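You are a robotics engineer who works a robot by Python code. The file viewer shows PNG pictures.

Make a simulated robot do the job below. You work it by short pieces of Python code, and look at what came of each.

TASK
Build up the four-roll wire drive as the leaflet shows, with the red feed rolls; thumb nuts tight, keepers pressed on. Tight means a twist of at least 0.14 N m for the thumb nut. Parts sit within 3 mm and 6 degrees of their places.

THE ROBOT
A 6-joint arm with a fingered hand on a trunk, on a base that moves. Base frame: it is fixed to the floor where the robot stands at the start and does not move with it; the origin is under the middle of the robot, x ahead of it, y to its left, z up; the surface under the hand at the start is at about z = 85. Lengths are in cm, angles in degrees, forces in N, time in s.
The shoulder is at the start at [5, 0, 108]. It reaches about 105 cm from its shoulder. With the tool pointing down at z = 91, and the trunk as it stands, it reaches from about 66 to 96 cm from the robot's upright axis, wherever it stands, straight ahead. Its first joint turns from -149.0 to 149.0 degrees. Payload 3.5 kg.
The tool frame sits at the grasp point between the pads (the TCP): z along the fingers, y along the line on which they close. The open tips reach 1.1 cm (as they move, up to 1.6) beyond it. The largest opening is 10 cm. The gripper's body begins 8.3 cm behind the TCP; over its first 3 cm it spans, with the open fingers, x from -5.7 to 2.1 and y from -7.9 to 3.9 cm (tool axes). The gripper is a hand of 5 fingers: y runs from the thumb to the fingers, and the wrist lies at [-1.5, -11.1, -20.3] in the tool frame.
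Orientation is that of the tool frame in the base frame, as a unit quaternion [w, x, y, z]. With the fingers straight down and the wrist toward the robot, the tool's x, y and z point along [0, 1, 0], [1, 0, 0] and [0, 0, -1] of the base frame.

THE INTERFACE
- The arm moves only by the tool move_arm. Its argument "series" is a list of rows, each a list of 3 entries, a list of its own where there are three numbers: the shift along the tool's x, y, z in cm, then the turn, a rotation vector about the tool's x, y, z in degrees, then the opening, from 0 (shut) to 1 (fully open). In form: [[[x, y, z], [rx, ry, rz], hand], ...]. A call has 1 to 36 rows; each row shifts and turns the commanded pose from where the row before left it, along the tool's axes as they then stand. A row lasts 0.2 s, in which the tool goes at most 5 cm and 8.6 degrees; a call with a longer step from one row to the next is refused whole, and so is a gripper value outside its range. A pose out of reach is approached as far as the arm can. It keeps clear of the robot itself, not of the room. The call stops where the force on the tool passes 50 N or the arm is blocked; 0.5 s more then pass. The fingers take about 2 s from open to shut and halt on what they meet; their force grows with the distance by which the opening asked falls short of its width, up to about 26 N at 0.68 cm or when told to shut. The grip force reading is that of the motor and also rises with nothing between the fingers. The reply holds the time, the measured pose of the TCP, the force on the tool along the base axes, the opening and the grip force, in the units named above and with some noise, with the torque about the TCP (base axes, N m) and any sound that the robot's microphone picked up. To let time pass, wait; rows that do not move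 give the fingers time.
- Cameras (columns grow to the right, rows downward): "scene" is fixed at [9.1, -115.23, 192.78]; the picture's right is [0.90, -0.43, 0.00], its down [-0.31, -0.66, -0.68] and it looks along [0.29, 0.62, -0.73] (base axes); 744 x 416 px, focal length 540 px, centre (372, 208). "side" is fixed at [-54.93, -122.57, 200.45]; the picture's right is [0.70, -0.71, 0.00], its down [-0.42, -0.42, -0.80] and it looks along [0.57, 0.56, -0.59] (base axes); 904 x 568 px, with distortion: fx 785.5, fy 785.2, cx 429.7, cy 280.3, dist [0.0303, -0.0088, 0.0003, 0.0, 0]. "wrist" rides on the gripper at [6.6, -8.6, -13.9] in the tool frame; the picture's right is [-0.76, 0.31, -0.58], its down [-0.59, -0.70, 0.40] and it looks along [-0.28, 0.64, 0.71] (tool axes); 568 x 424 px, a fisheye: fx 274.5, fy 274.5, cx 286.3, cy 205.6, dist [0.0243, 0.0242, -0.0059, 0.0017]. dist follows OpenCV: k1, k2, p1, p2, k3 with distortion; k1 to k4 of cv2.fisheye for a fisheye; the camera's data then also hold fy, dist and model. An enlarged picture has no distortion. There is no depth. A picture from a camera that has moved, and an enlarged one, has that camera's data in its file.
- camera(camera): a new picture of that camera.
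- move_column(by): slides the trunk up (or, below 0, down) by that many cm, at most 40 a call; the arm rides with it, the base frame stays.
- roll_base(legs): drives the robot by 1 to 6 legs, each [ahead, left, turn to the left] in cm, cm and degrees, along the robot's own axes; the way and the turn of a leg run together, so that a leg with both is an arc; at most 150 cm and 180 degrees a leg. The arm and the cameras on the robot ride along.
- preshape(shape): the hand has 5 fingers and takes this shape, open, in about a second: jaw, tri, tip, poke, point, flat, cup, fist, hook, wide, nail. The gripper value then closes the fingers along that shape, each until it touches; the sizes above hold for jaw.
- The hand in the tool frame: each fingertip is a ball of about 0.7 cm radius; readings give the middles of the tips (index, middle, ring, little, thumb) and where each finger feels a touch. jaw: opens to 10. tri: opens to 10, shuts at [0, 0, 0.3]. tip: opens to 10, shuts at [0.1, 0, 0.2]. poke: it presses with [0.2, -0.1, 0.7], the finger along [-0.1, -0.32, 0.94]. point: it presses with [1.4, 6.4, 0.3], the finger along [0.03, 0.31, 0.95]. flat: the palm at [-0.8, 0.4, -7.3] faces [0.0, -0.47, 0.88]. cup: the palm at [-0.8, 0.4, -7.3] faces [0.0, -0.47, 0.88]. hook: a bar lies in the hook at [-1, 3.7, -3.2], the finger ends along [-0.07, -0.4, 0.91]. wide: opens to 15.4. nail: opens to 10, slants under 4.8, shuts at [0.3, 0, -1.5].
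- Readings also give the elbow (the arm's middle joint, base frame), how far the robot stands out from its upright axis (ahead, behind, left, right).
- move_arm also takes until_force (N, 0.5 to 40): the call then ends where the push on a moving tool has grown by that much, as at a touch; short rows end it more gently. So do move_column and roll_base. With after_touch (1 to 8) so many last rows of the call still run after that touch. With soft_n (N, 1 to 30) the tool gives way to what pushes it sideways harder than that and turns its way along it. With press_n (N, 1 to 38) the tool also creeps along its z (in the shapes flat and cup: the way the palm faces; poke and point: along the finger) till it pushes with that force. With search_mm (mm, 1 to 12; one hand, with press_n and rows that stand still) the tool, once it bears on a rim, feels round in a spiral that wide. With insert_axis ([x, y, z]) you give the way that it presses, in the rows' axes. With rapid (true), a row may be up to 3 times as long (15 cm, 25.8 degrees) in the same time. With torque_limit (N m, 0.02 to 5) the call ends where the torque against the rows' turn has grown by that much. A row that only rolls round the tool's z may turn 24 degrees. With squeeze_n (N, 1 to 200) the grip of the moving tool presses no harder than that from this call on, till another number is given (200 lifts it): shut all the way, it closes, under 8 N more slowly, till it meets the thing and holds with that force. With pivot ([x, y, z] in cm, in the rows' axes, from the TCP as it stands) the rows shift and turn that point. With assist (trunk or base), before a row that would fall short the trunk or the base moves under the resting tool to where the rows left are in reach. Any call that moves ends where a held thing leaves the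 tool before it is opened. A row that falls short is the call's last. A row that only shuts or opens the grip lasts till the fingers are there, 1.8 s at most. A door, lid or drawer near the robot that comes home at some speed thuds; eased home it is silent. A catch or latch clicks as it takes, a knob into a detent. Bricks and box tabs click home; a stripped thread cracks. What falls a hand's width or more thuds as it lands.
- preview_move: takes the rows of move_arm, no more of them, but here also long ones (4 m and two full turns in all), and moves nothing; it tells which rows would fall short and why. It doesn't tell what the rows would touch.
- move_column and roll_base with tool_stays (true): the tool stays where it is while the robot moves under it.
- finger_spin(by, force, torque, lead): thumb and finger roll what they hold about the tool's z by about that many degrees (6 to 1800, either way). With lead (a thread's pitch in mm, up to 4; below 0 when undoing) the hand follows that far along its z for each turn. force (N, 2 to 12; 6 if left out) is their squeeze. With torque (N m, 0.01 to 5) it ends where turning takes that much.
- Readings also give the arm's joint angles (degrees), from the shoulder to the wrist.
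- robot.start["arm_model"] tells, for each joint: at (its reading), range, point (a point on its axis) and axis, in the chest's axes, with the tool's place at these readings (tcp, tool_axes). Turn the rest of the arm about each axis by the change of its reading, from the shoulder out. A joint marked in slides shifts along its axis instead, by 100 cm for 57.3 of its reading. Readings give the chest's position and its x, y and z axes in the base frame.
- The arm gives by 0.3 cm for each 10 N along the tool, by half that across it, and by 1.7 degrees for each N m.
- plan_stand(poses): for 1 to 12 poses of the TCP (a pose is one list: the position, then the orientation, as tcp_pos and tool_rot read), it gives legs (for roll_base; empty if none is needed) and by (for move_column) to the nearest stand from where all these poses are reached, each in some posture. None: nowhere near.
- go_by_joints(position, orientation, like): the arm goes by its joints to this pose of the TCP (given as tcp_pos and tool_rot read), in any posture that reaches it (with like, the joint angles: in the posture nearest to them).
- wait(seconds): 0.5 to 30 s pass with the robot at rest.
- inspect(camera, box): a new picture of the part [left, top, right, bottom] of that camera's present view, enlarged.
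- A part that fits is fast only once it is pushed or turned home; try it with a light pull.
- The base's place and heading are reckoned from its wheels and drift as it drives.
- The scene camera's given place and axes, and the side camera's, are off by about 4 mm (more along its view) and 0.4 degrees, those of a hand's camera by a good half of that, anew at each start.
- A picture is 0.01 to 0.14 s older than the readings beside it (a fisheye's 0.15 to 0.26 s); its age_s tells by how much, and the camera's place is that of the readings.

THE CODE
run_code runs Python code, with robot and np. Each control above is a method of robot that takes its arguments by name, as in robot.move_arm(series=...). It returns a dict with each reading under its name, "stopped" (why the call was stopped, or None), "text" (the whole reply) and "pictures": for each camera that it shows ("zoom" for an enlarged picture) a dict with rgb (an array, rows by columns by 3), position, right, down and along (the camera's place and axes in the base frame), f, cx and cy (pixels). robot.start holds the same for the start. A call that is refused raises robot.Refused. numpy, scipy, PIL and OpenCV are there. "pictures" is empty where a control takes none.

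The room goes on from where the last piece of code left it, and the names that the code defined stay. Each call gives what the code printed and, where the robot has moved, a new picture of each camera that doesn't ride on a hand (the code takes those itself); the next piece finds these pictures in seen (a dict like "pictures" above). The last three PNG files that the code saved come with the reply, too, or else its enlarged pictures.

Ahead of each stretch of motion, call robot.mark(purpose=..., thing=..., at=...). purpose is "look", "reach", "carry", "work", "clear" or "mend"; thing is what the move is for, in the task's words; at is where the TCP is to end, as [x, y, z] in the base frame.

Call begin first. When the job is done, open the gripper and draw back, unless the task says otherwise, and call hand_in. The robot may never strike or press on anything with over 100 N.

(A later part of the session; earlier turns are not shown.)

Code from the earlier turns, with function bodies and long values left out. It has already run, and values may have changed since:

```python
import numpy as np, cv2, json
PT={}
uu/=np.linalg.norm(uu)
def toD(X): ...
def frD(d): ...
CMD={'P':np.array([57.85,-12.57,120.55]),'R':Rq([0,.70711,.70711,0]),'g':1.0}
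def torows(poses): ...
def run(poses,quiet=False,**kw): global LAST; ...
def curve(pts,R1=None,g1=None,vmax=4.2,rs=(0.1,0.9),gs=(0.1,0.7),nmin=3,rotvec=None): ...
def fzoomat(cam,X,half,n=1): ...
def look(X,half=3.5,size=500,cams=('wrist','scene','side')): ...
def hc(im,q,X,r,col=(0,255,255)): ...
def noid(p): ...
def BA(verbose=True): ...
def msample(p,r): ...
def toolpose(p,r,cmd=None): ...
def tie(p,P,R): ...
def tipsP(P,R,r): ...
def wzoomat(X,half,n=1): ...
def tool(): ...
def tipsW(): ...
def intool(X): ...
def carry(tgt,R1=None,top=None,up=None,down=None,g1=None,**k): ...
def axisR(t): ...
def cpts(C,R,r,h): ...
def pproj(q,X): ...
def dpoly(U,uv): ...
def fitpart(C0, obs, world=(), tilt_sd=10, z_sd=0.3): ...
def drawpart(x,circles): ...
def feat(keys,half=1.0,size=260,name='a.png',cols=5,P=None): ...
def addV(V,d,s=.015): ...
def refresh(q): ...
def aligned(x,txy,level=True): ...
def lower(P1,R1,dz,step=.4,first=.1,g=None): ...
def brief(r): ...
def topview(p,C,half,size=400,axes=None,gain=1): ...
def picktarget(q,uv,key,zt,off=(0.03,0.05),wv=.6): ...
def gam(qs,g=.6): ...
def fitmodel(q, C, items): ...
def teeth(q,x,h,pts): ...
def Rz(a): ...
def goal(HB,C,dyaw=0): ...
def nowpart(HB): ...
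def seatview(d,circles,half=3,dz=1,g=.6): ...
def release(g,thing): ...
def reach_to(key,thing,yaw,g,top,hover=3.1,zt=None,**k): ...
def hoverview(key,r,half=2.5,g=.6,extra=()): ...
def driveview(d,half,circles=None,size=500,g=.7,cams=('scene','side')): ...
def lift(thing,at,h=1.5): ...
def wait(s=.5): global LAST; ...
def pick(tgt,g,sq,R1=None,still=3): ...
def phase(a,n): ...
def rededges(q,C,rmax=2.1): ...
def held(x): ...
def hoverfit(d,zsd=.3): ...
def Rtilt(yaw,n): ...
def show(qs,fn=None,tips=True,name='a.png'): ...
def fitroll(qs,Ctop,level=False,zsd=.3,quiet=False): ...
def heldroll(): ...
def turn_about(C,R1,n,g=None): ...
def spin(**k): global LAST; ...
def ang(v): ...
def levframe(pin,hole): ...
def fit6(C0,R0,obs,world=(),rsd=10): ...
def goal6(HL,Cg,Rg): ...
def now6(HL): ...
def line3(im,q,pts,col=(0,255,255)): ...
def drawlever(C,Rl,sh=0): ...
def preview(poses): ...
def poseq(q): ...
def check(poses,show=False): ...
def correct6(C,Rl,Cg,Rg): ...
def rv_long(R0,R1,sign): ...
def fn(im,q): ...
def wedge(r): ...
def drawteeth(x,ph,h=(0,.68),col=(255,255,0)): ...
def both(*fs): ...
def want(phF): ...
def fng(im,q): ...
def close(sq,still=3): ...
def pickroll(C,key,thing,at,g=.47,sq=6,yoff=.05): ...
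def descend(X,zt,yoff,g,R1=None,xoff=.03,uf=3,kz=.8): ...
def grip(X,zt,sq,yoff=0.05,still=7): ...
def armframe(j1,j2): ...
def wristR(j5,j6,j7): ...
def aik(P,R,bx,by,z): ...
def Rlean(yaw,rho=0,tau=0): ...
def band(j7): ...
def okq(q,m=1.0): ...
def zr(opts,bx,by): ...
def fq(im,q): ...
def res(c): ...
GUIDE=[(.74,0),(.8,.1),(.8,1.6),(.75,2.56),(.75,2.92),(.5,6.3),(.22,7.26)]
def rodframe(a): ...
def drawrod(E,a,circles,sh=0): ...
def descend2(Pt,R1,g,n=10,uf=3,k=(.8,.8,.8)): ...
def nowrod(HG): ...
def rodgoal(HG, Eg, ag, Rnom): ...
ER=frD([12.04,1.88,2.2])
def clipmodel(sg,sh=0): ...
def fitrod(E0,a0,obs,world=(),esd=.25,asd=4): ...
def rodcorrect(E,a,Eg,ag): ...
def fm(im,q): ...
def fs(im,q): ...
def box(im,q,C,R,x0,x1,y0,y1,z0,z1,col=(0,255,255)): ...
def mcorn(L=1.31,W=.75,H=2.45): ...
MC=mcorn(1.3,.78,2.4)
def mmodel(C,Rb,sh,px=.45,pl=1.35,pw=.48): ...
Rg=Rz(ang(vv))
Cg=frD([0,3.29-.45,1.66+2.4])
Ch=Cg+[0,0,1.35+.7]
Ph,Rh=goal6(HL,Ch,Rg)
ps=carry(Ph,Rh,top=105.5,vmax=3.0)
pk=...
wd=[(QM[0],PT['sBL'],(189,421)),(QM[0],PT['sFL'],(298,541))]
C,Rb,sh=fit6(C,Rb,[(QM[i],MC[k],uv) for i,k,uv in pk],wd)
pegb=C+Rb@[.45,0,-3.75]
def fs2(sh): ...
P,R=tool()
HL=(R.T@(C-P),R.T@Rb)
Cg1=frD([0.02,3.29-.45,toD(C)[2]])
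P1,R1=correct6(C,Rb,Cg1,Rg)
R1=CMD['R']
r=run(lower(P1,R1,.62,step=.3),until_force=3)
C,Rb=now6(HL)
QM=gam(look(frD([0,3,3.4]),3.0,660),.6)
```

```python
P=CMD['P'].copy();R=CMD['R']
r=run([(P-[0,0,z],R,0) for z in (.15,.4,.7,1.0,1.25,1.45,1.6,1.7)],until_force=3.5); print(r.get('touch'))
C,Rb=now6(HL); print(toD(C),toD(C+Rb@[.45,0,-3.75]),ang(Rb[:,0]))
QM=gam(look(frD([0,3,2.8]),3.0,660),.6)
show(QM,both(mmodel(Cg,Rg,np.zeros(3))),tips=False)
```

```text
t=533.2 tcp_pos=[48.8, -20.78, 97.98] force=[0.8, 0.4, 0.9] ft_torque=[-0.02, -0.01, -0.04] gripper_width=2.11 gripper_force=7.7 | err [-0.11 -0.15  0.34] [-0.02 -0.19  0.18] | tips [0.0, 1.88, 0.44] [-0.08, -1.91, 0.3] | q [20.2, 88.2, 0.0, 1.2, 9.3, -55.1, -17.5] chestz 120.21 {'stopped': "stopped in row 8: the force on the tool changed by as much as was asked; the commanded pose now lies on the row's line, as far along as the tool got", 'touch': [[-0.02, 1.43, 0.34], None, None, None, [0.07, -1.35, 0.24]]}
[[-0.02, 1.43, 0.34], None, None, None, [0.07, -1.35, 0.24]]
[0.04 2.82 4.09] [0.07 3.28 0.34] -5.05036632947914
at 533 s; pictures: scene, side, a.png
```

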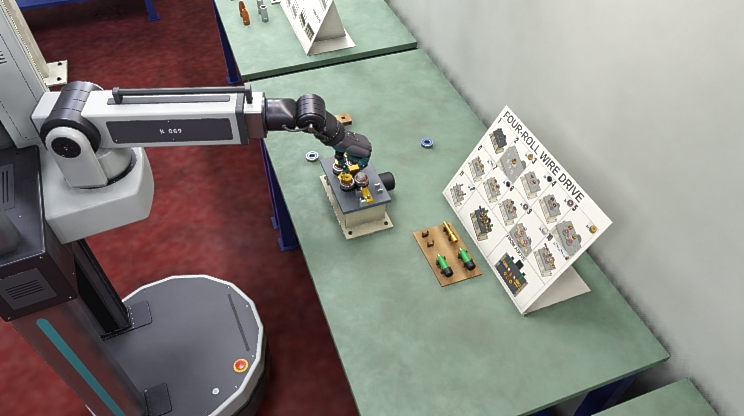

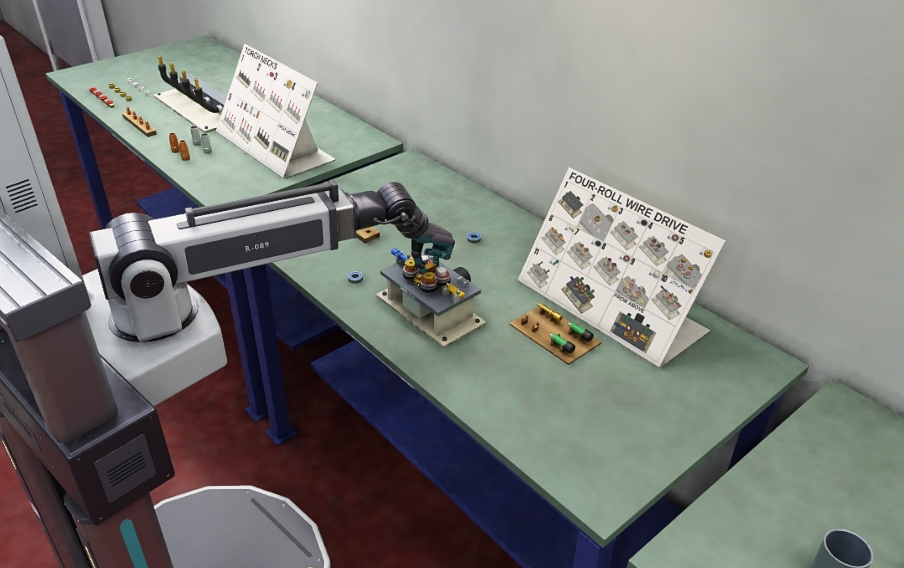

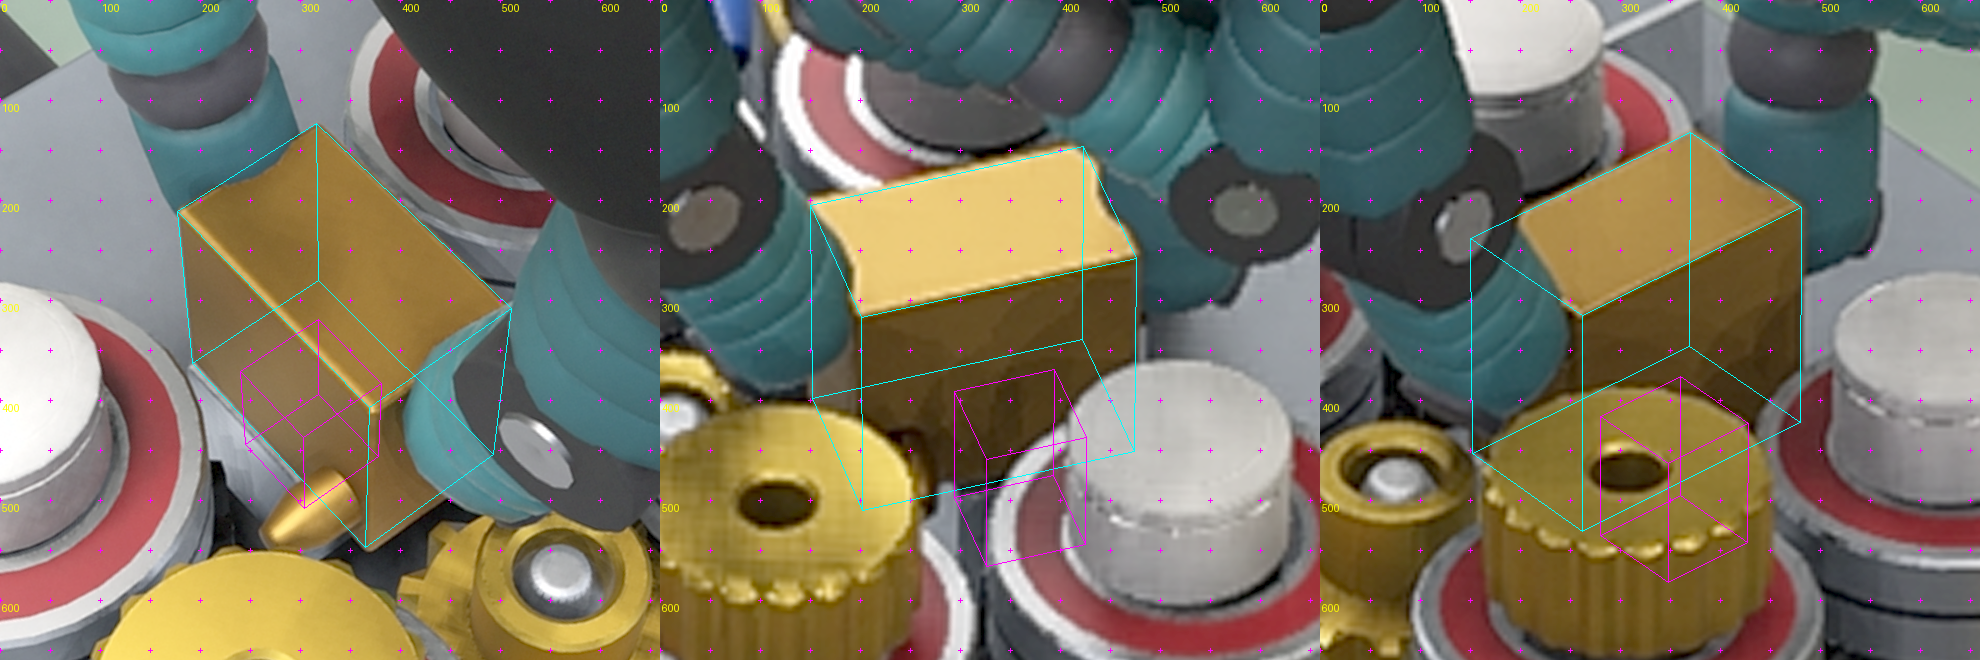

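```python
print(GUIDE)
E=PT['brassEnd']; a=PT['brassTip']-E; a/=np.linalg.norm(a); print(a,ang(a))
qs=gam(look(E+a*3,4.8,800,('scene','side')),.7)
show(qs,drawrod(E,a,GUIDE,np.zeros(3)),tips=False)
```

```text
[(0.74, 0), (0.8, 0.1), (0.8, 1.6), (0.75, 2.56), (0.75, 2.92), (0.5, 6.3), (0.22, 7.26)]
[ 0.09  1.   -0.  ] 84.60382498661055
at 533 s; pictures: a.png
```

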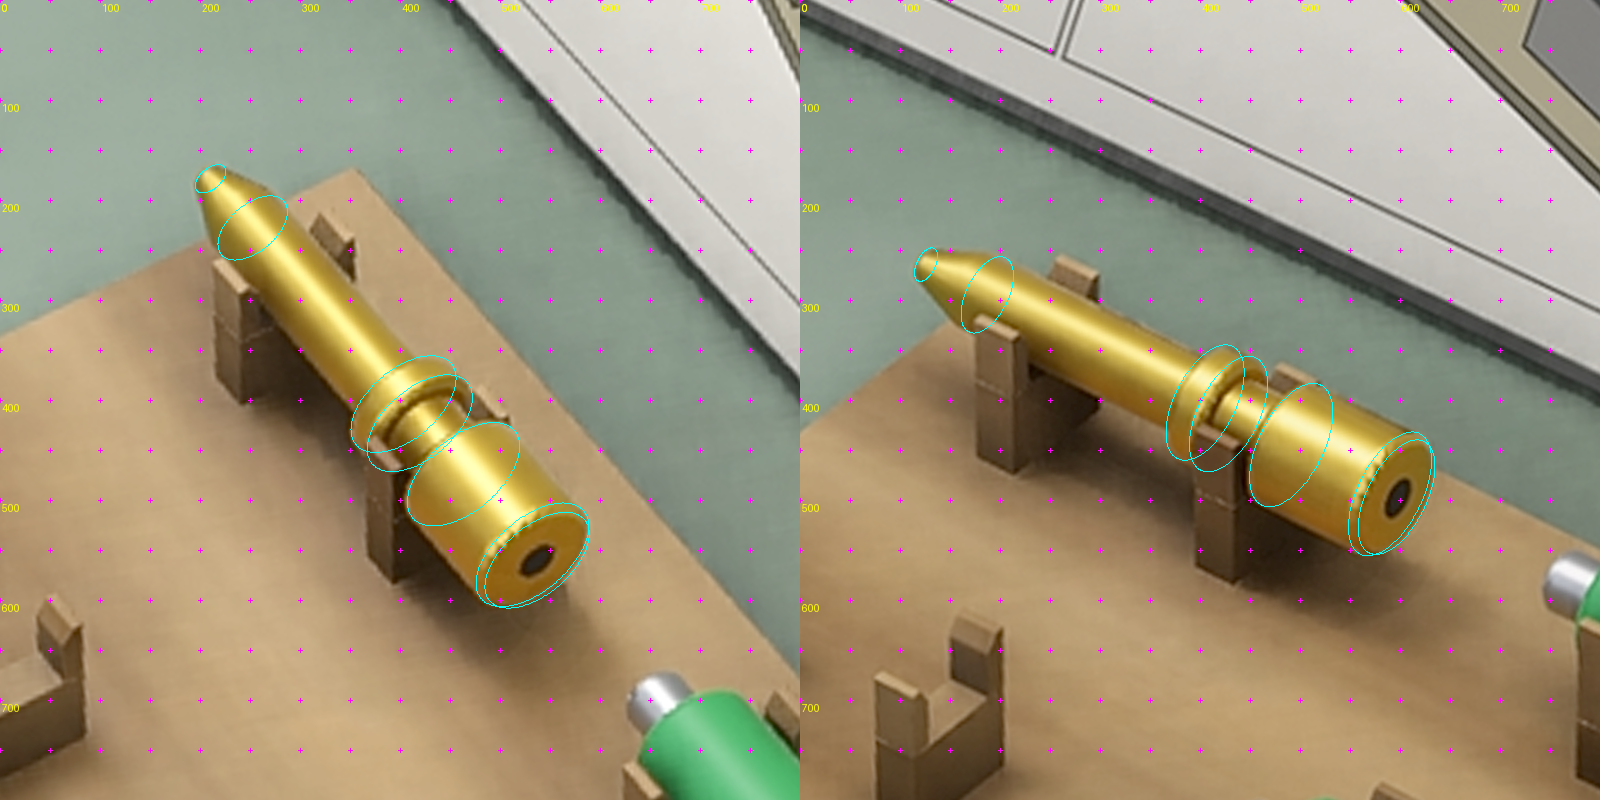

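```python
Eb=PT['brassEnd'].copy(); ab=a.copy()
Rbp=Rlean(-5.4,0)
Hb=Eb+ab*1.2; Pb=Hb-Rbp@[.05,0,.33]; print(Pb)
ps=carry(Pb+[0,0,3],Rbp,top=103.5,g1=.26,gs=(.35,.8)); print(len(ps),np.array([p[0] for p in ps]).round(1))
ok=check(ps+[(Pb,Rbp,.26)],True); print(ok, aik(Pb,Rbp,-12.96,-3.64,120.3))
if ok:
    release(.37,'middle guide')
    robot.mark(purpose='reach',thing='brass guide',at=[float(v) for v in Pb.round(1)])
    ps=carry(Pb+[0,0,3],Rbp,top=103.5,g1=.26,gs=(.35,.8))
    r=run(ps)
    print(intool(Hb))
    qs=gam(look(Eb+ab*2.5,4.5,660),.7); show(qs,drawrod(Eb,ab,GUIDE,np.zeros(3)))
    qs2=gam(look(frD([0,3,2.8]),3.0,660,('scene','side')),.6); show(qs2,mmodel(Cg,Rg,np.zeros(3)),tips=False,name='b.png')
```

```text
[ 65.74 -44.98  87.53]
14 [[ 48.8 -20.8  98.5]
 [ 48.9 -20.9 100.2]
 [ 50.  -22.5 102.1]
 [ 52.1 -25.5 102.9]
 [ 54.4 -28.7 103.2]
 [ 56.6 -32.  103.2]
 [ 58.9 -35.2 103.1]
 [ 61.1 -38.4 102.6]
 [ 63.3 -41.5 101.6]
 [ 65.1 -44.   99.2]
 [ 65.7 -44.9  95.6]
 [ 65.7 -45.   92.8]
 [ 65.7 -45.   91.1]
 [ 65.7 -45.   90.5]]
[[ 20.  89.   1.   9. -56. -17.]
 [ 20.  91.   1.   9. -58. -17.]
 [ 21.  93.   2.  10. -60. -18.]
 [ 24.  94.   4.  11. -61. -20.]
 [ 26.  94.   6.  13. -61. -23.]
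 [ 28.  93.   8.  14. -61. -25.]
 [ 29.  93.  10.  15. -61. -27.]
 [ 31.  92.  12.  16. -60. -29.]
 [ 32.  92.  14.  18. -59. -31.]
 [ 33.  90.  15.  19. -58. -33.]
 [ 33.  87.  16.  20. -55. -35.]
 [ 33.  85.  16.  21. -53. -36.]
 [ 33.  83.  16.  21. -52. -37.]
 [ 33.  83.  16.  21. -51. -37.]
 [ 33.  81.  16.  22. -49. -38.]]
True [ 33.79  80.57  76.16  22.22 -49.19 -38.31]
t=538.3 tcp_pos=[48.81, -20.78, 97.97] force=[-0.4, 0.7, 0.6] ft_torque=[-0.01, 0.0, -0.02] gripper_width=3.19 gripper_force=0.0 | err [ 0.01  0.   -0.01] [-0.02 -0.19  0.18] | tips [-0.09, 2.6, 0.41] [0.01, -2.6, 0.37] | q [20.2, 88.2, 0.0, 1.2, 9.3, -55.1, -17.5] chestz 120.22 {'mean force': [0.04, 0.09, 0.02]}
t=541.6 tcp_pos=[65.79, -45.12, 90.54] force=[-0.5, 0.6, -0.1] ft_torque=[0.0, -0.02, 0.0] gripper_width=2.48 gripper_force=0.1 | err [ 0.05 -0.14  0.01] [ 0.08 -0.08  0.05] | tips [0.05, 1.98, 0.5] [-0.08, -2.08, 0.36] | q [33.6, 82.8, 0.0, 16.1, 21.5, -51.2, -37.0] chestz 120.23 {}
[ 0.16 -0.    3.3 ]
at 542 s; pictures: scene, side, a.png, b.png
```

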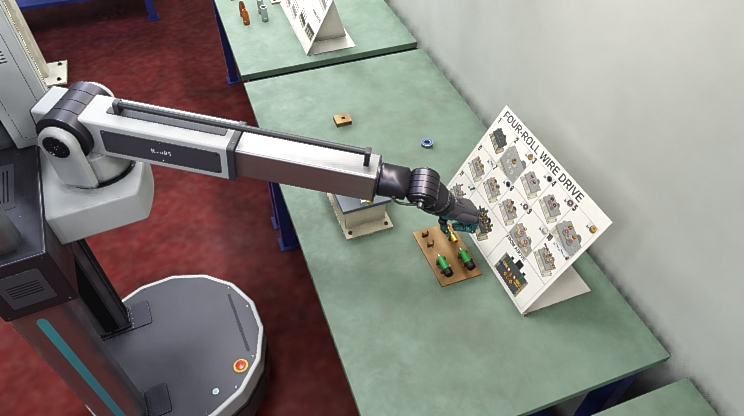

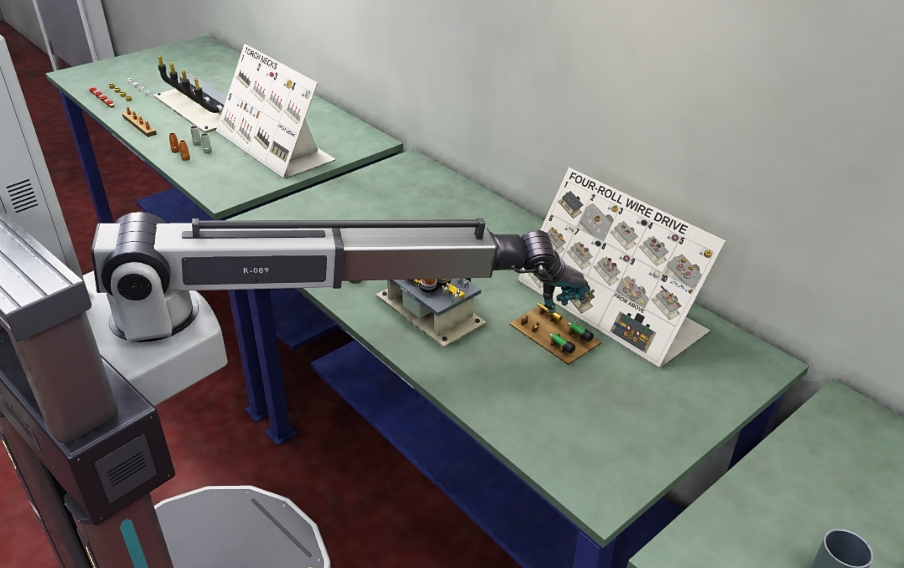

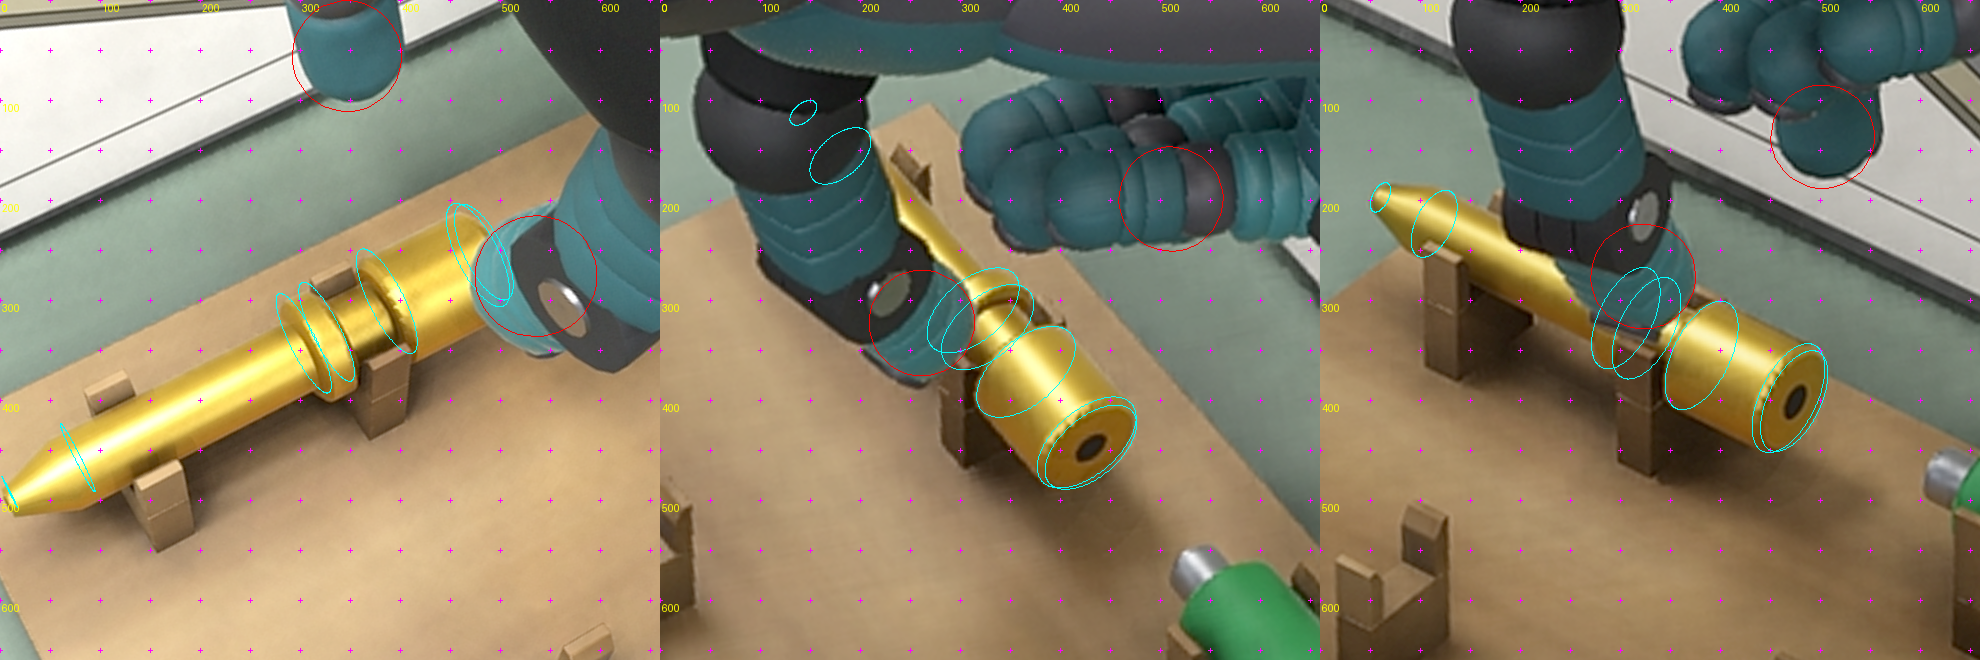

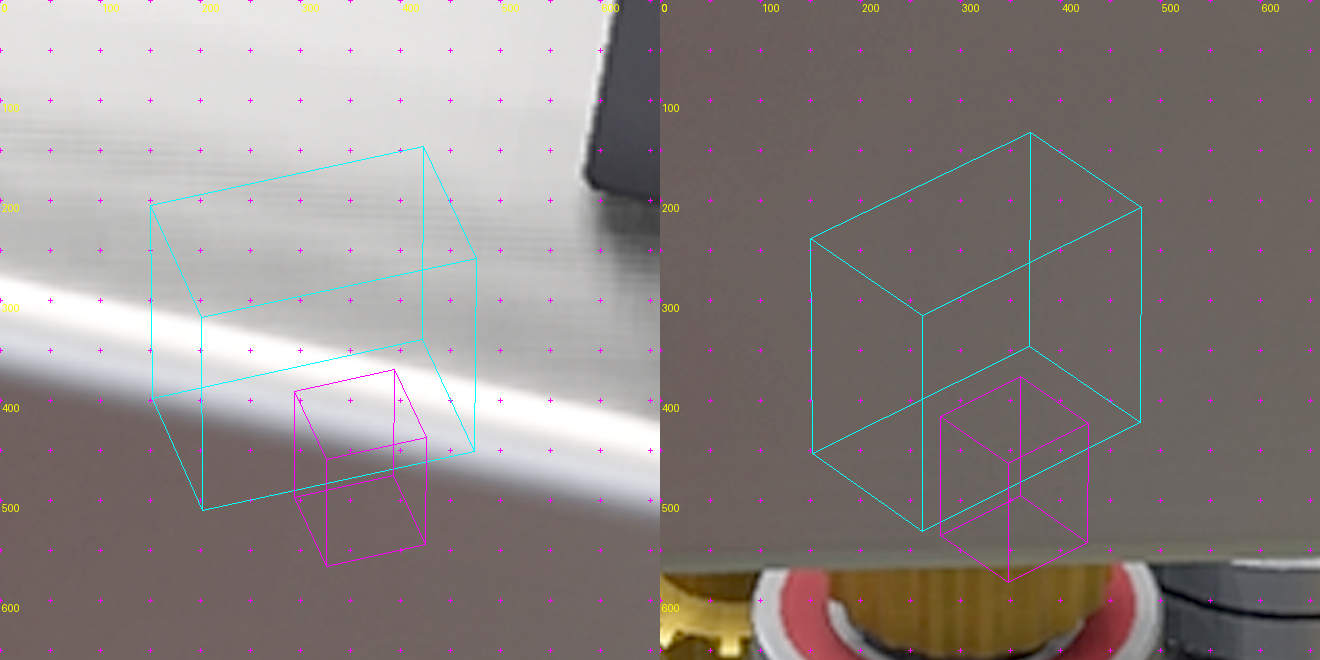

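```python
r=descend2(Pb+[-.04,0,-.03],Rbp,.26)
print(tool()[0], intool(Hb), r.get('touch'))
qs=gam(look(Eb+ab*1.8,3.2,660),.7); show(qs,drawrod(Eb,ab,GUIDE,np.zeros(3)))
```

```text
t=543.8 tcp_pos=[65.72, -44.93, 87.4] force=[-0.2, 0.3, -0.2] ft_torque=[0.04, 0.0, -0.01] gripper_width=2.48 gripper_force=0.0 | err [ 0.01 -0.04 -0.12] [ 0.08 -0.08  0.05] | tips [0.05, 1.98, 0.5] [-0.08, -2.08, 0.36] | q [33.5, 80.5, 0.0, 16.3, 22.1, -49.1, -37.9] chestz 120.23 {}
[ 65.74 -44.9   87.42] [-0.03  0.01  0.22] None
at 544 s; pictures: scene, side, a.png
```

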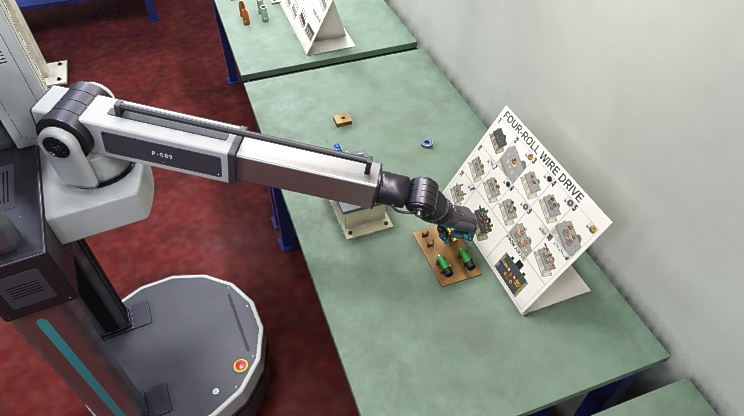

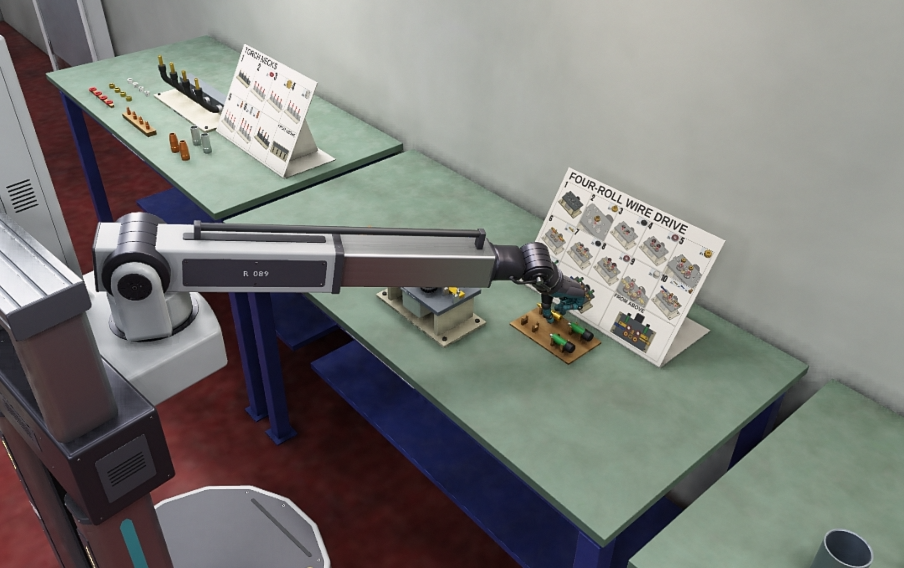

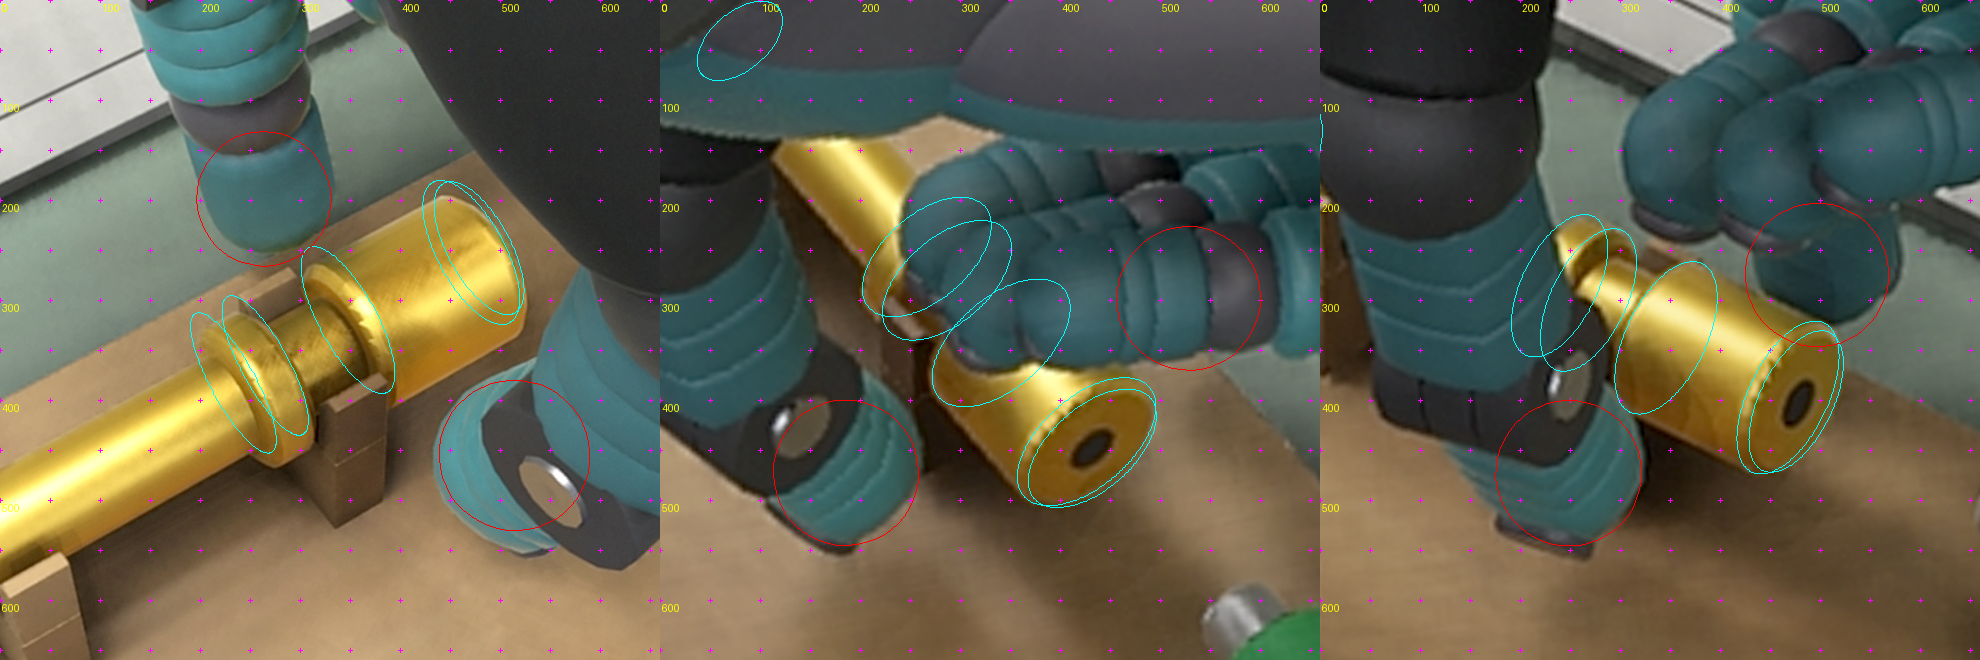

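```python
P2=CMD['P'].copy()
r=run([(P2,CMD['R'],0)]*9,squeeze_n=10); print(r['fingertips'],r.get('touch'))
print(tool()[0], intool(Hb))
qs=gam(look(Eb+ab*1.8,3.2,660),.7); show(qs,drawrod(Eb,ab,GUIDE,np.zeros(3)))
```

```text
t=546.5 tcp_pos=[65.71, -44.94, 87.42] force=[-0.9, 0.7, -0.3] ft_torque=[-0.04, -0.03, -0.01] gripper_width=1.16 gripper_force=10.4 | err [-0.   -0.05 -0.1 ] [ 0.08 -0.08  0.05] | tips [0.18, 1.21, 0.31] [0.03, -1.39, 0.27] | q [33.5, 80.5, 0.0, 16.3, 22.0, -49.0, -37.9] chestz 120.23 {'mean force': [-0.52, -0.09, 0.03], 'touch': [[0.09, 0.74, 0.34], None, None, None, [0.01, -0.84, 0.24]]}
[[0.18, 1.21, 0.31], [-0.82, -1.67, -4.51], [-2.32, -1.99, -5.16], [-3.13, -1.76, -6.04], [0.03, -1.39, 0.27]] [[0.09, 0.74, 0.34], None, None, None, [0.01, -0.84, 0.24]]
[ 65.74 -44.91  87.43] [-0.02  0.01  0.23]
at 547 s; pictures: scene, side, a.png
```

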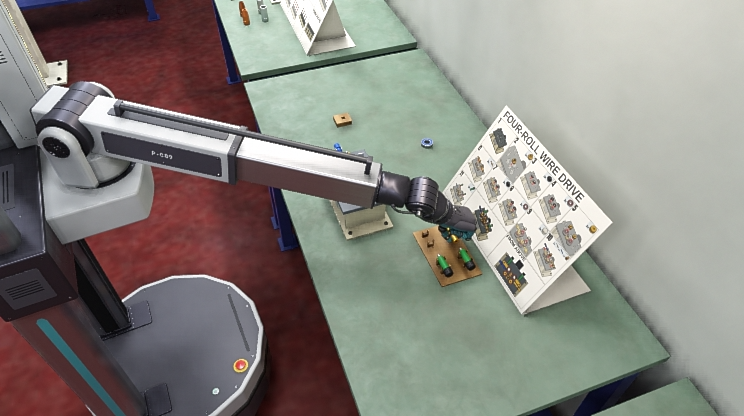

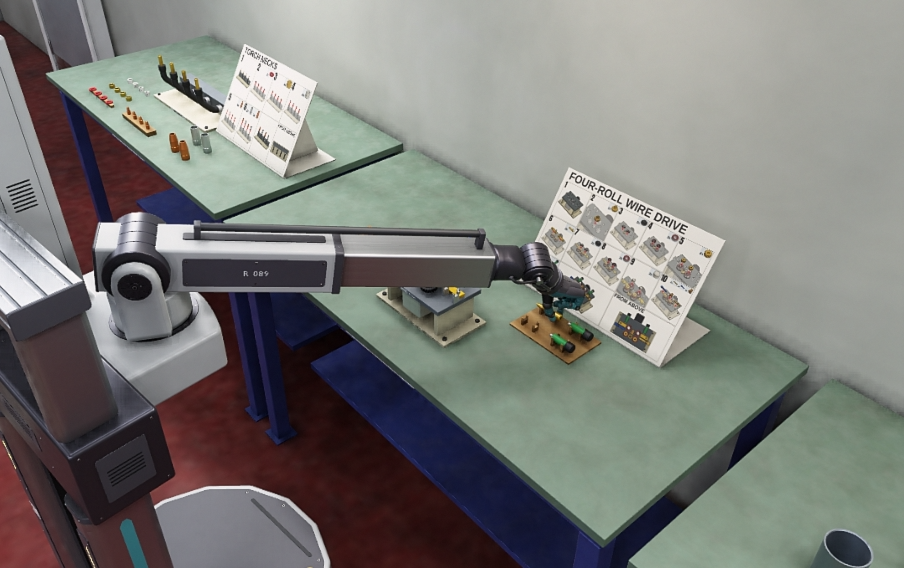

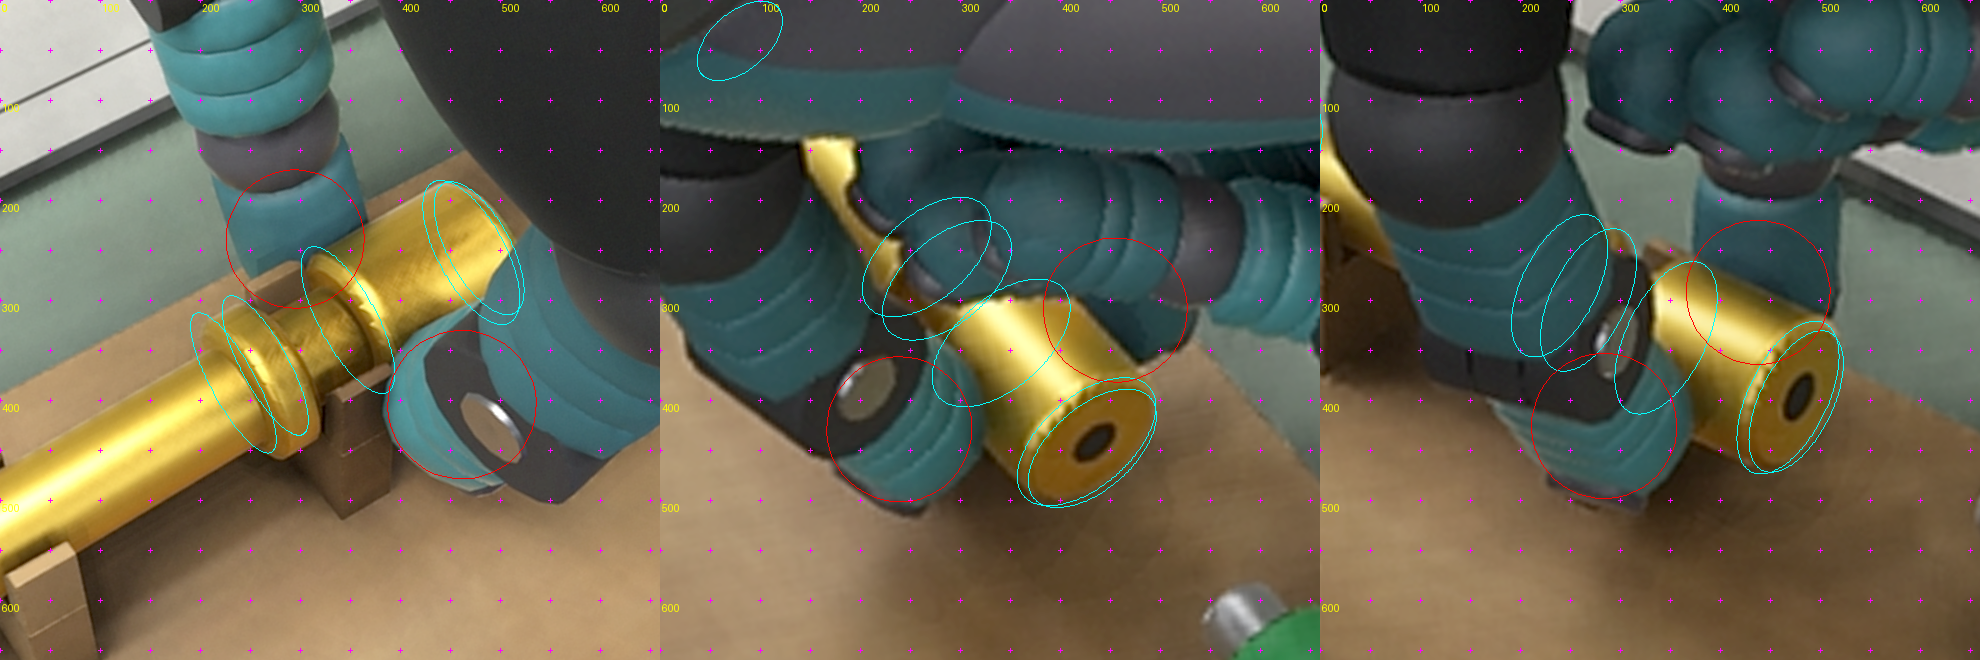

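```python
P,R=tool(); HG=(R.T@(Eb-P),R.T@ab); print(HG)
Pg,Rg_=rodgoal(HG,ER,-uu,CMD['R']); print(Pg)
r=lift('brass guide',Pg,1.6); print(r.get('touch'))
E,a=nowrod(HG)
QG=gam(look(E+a*3.4,4.6,660),.7); show(QG,drawrod(E,a,GUIDE,np.zeros(3)),tips=False)
```

```text
(array([-1.22,  0.01,  0.23]), array([1., 0., 0.]))
[ 46.84 -31.33  96.35]
t=547.7 tcp_pos=[65.78, -44.94, 89.07] force=[0.4, 0.2, -0.5] ft_torque=[-0.03, -0.01, 0.02] gripper_width=1.19 gripper_force=9.8 | err [ 0.07 -0.05 -0.05] [ 0.   -0.    0.05] | tips [0.18, 1.21, 0.31] [0.02, -1.36, 0.23] | q [33.4, 81.7, 0.0, 16.1, 21.6, -50.1, -37.3] chestz 120.22 {'touch': [[0.07, 0.68, 0.35], None, None, None, [-0.01, -0.77, 0.21]]}
[[0.07, 0.68, 0.35], None, None, None, [-0.01, -0.77, 0.21]]
at 548 s; pictures: scene, side, a.png
```

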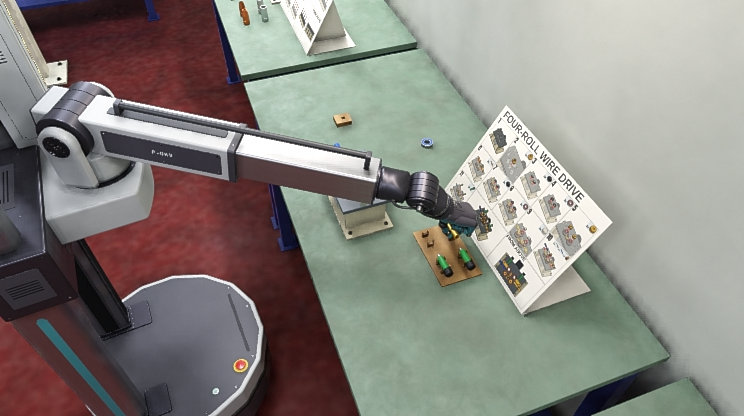

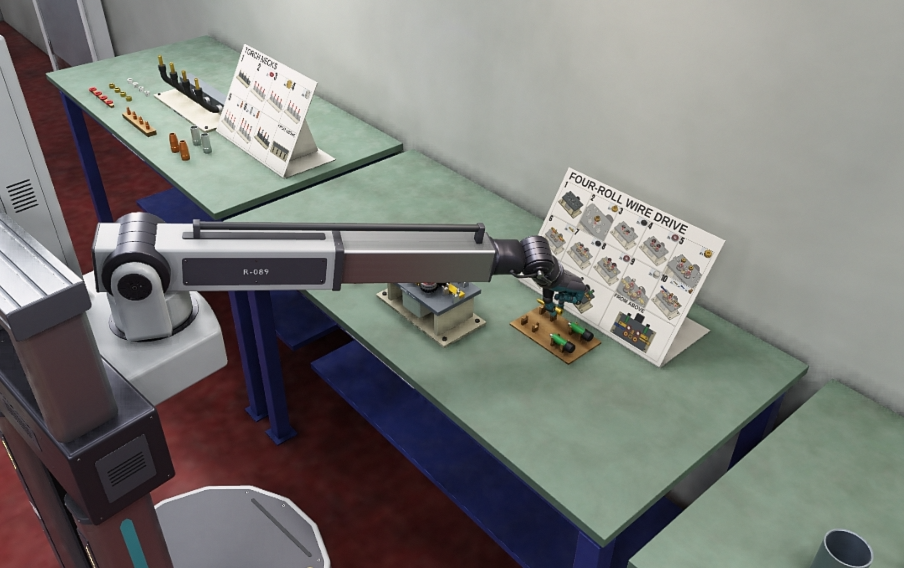

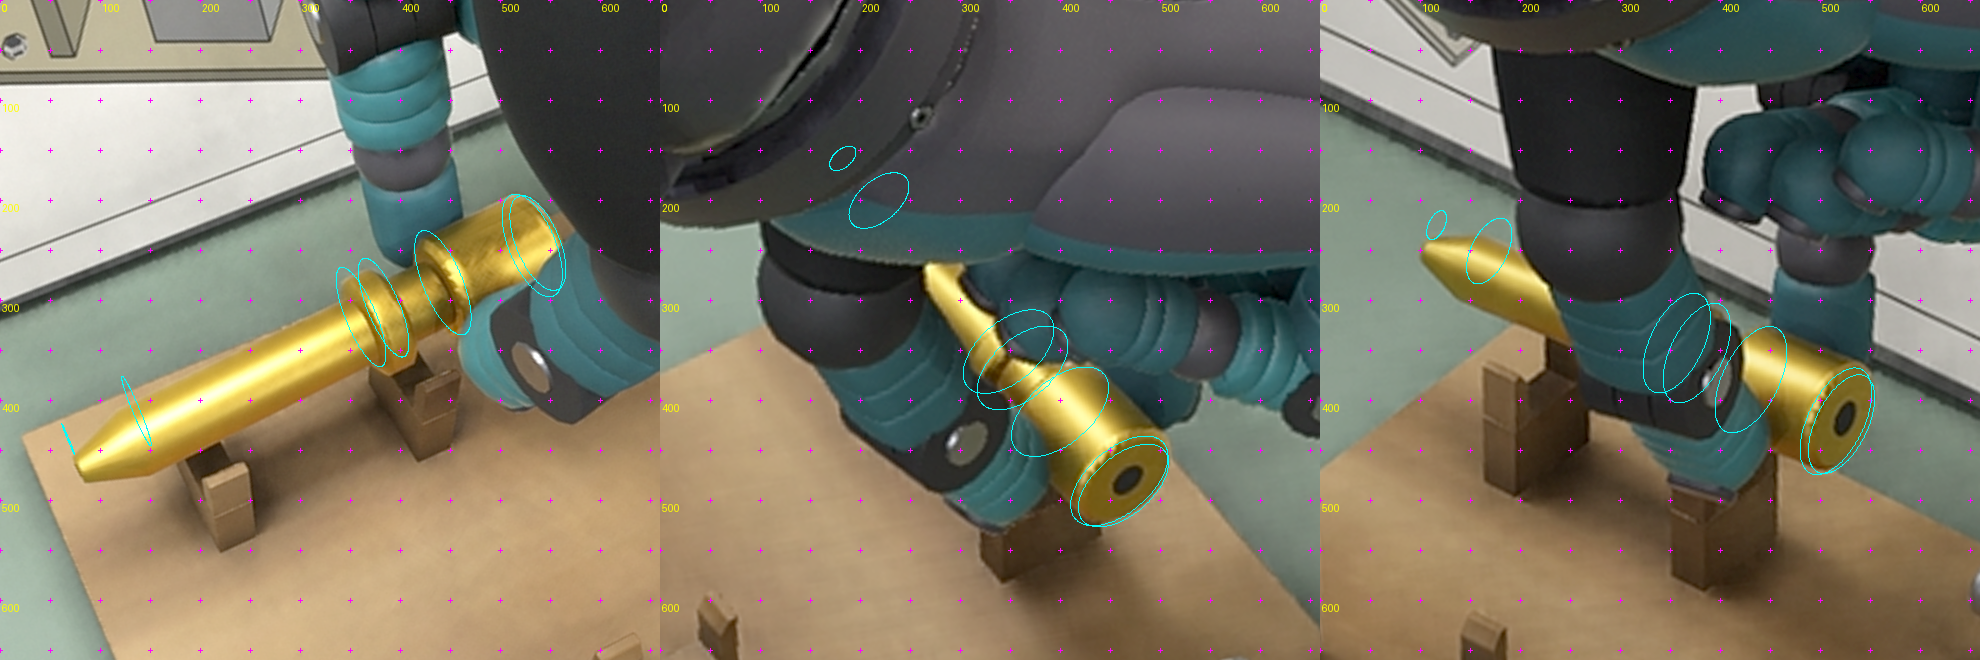

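```python
obs=[(QG[0],0,7.26,[(80,469)]),(QG[2],0,7.26,[(104,251)]),(QG[1],0,0,[(466,483)]),(QG[2],0,0,[(525,418)]),
     (QG[0],.8,.1,[(512,197),(527,199),(545,220),(556,245)]),(QG[0],.75,2.92,[(352,277),(357,310),(375,350),(392,373)])]
E1,a1,sh=fitrod(E,a,obs)
print(a1,ang(a1),np.degrees(np.arcsin(a1[2])))
show(QG,drawrod(E1,a1,GUIDE,sh),tips=False)
```

```text
end [23.77 21.96 -5.03] axis [-1.   -0.05 -0.04] wshift [ 0.02 -0.    0.04] sd [0.05 0.04 0.06 0.4  0.43] rms 2.08
[ 0.05  1.   -0.04] 87.2264557258821 -2.5714176602320062
at 548 s; pictures: a.png
```

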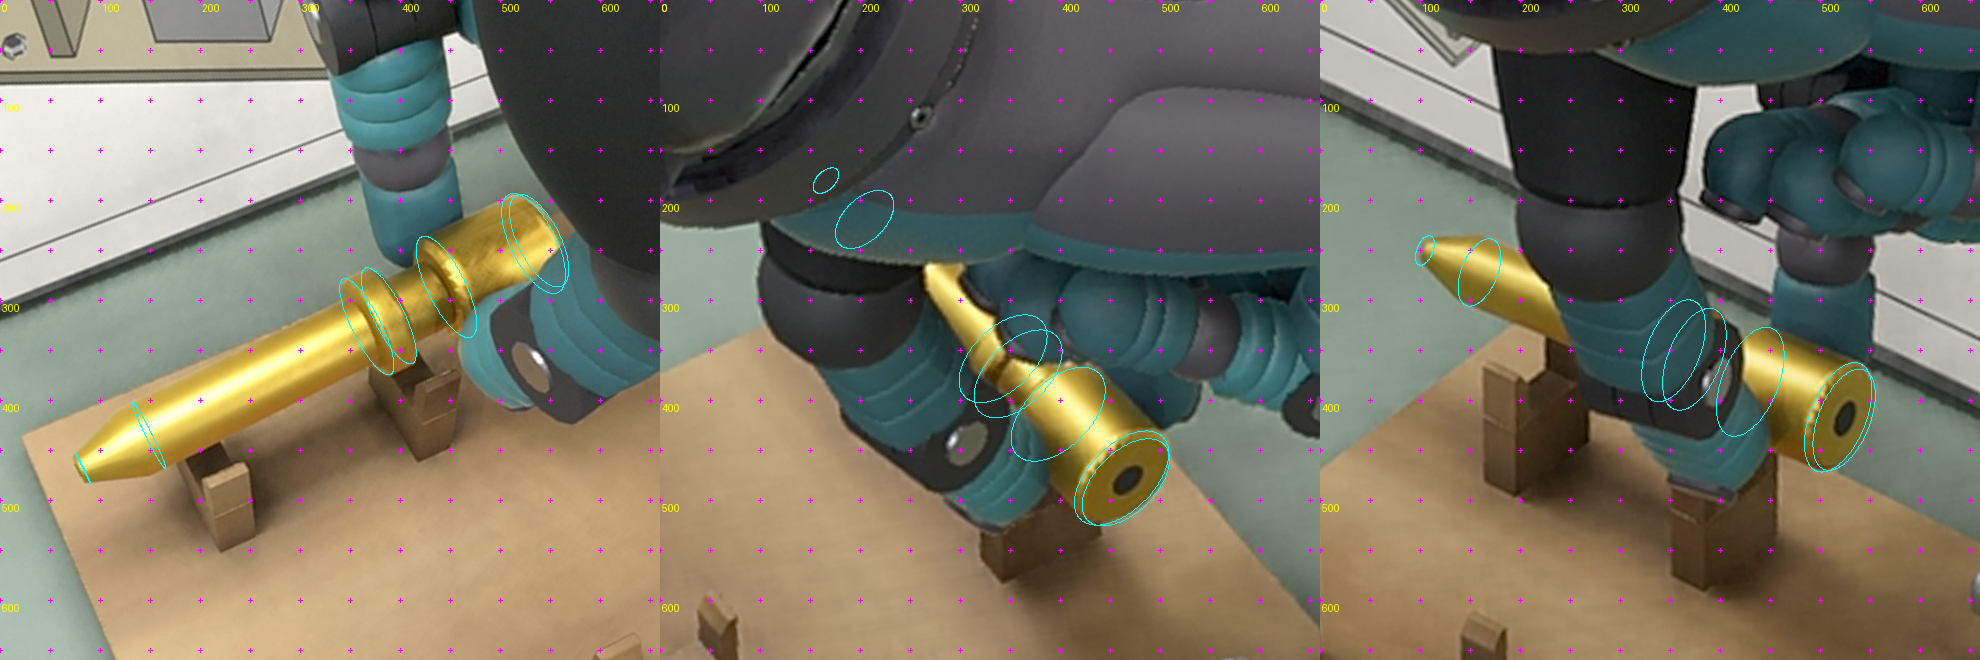

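```python
P,R=tool(); HG=(R.T@(E1-P),R.T@a1); print(HG)
r=wait(1.5)
QG=gam(look(E+a*3.4,4.6,660),.7); show(QG,drawrod(E1,a1,GUIDE,sh),tips=False)
```

```text
(array([-1.25,  0.04,  0.15]), array([ 1.  , -0.05,  0.04]))
t=549.2 tcp_pos=[65.8, -44.95, 89.07] force=[0.2, 0.2, -0.6] ft_torque=[-0.02, -0.02, -0.02] gripper_width=1.19 gripper_force=9.7 | err [ 0.09 -0.06 -0.05] [ 0.   -0.    0.05] | tips [0.18, 1.21, 0.31] [0.02, -1.36, 0.23] | q [33.5, 81.7, 0.0, 16.1, 21.7, -50.1, -37.3] chestz 120.22 {'mean force': [0.06, -0.1, -0.84], 'touch': [[0.09, 0.72, 0.29], None, None, None, [-0.02, -0.77, 0.18]]}
at 549 s; pictures: scene, side, a.png
```

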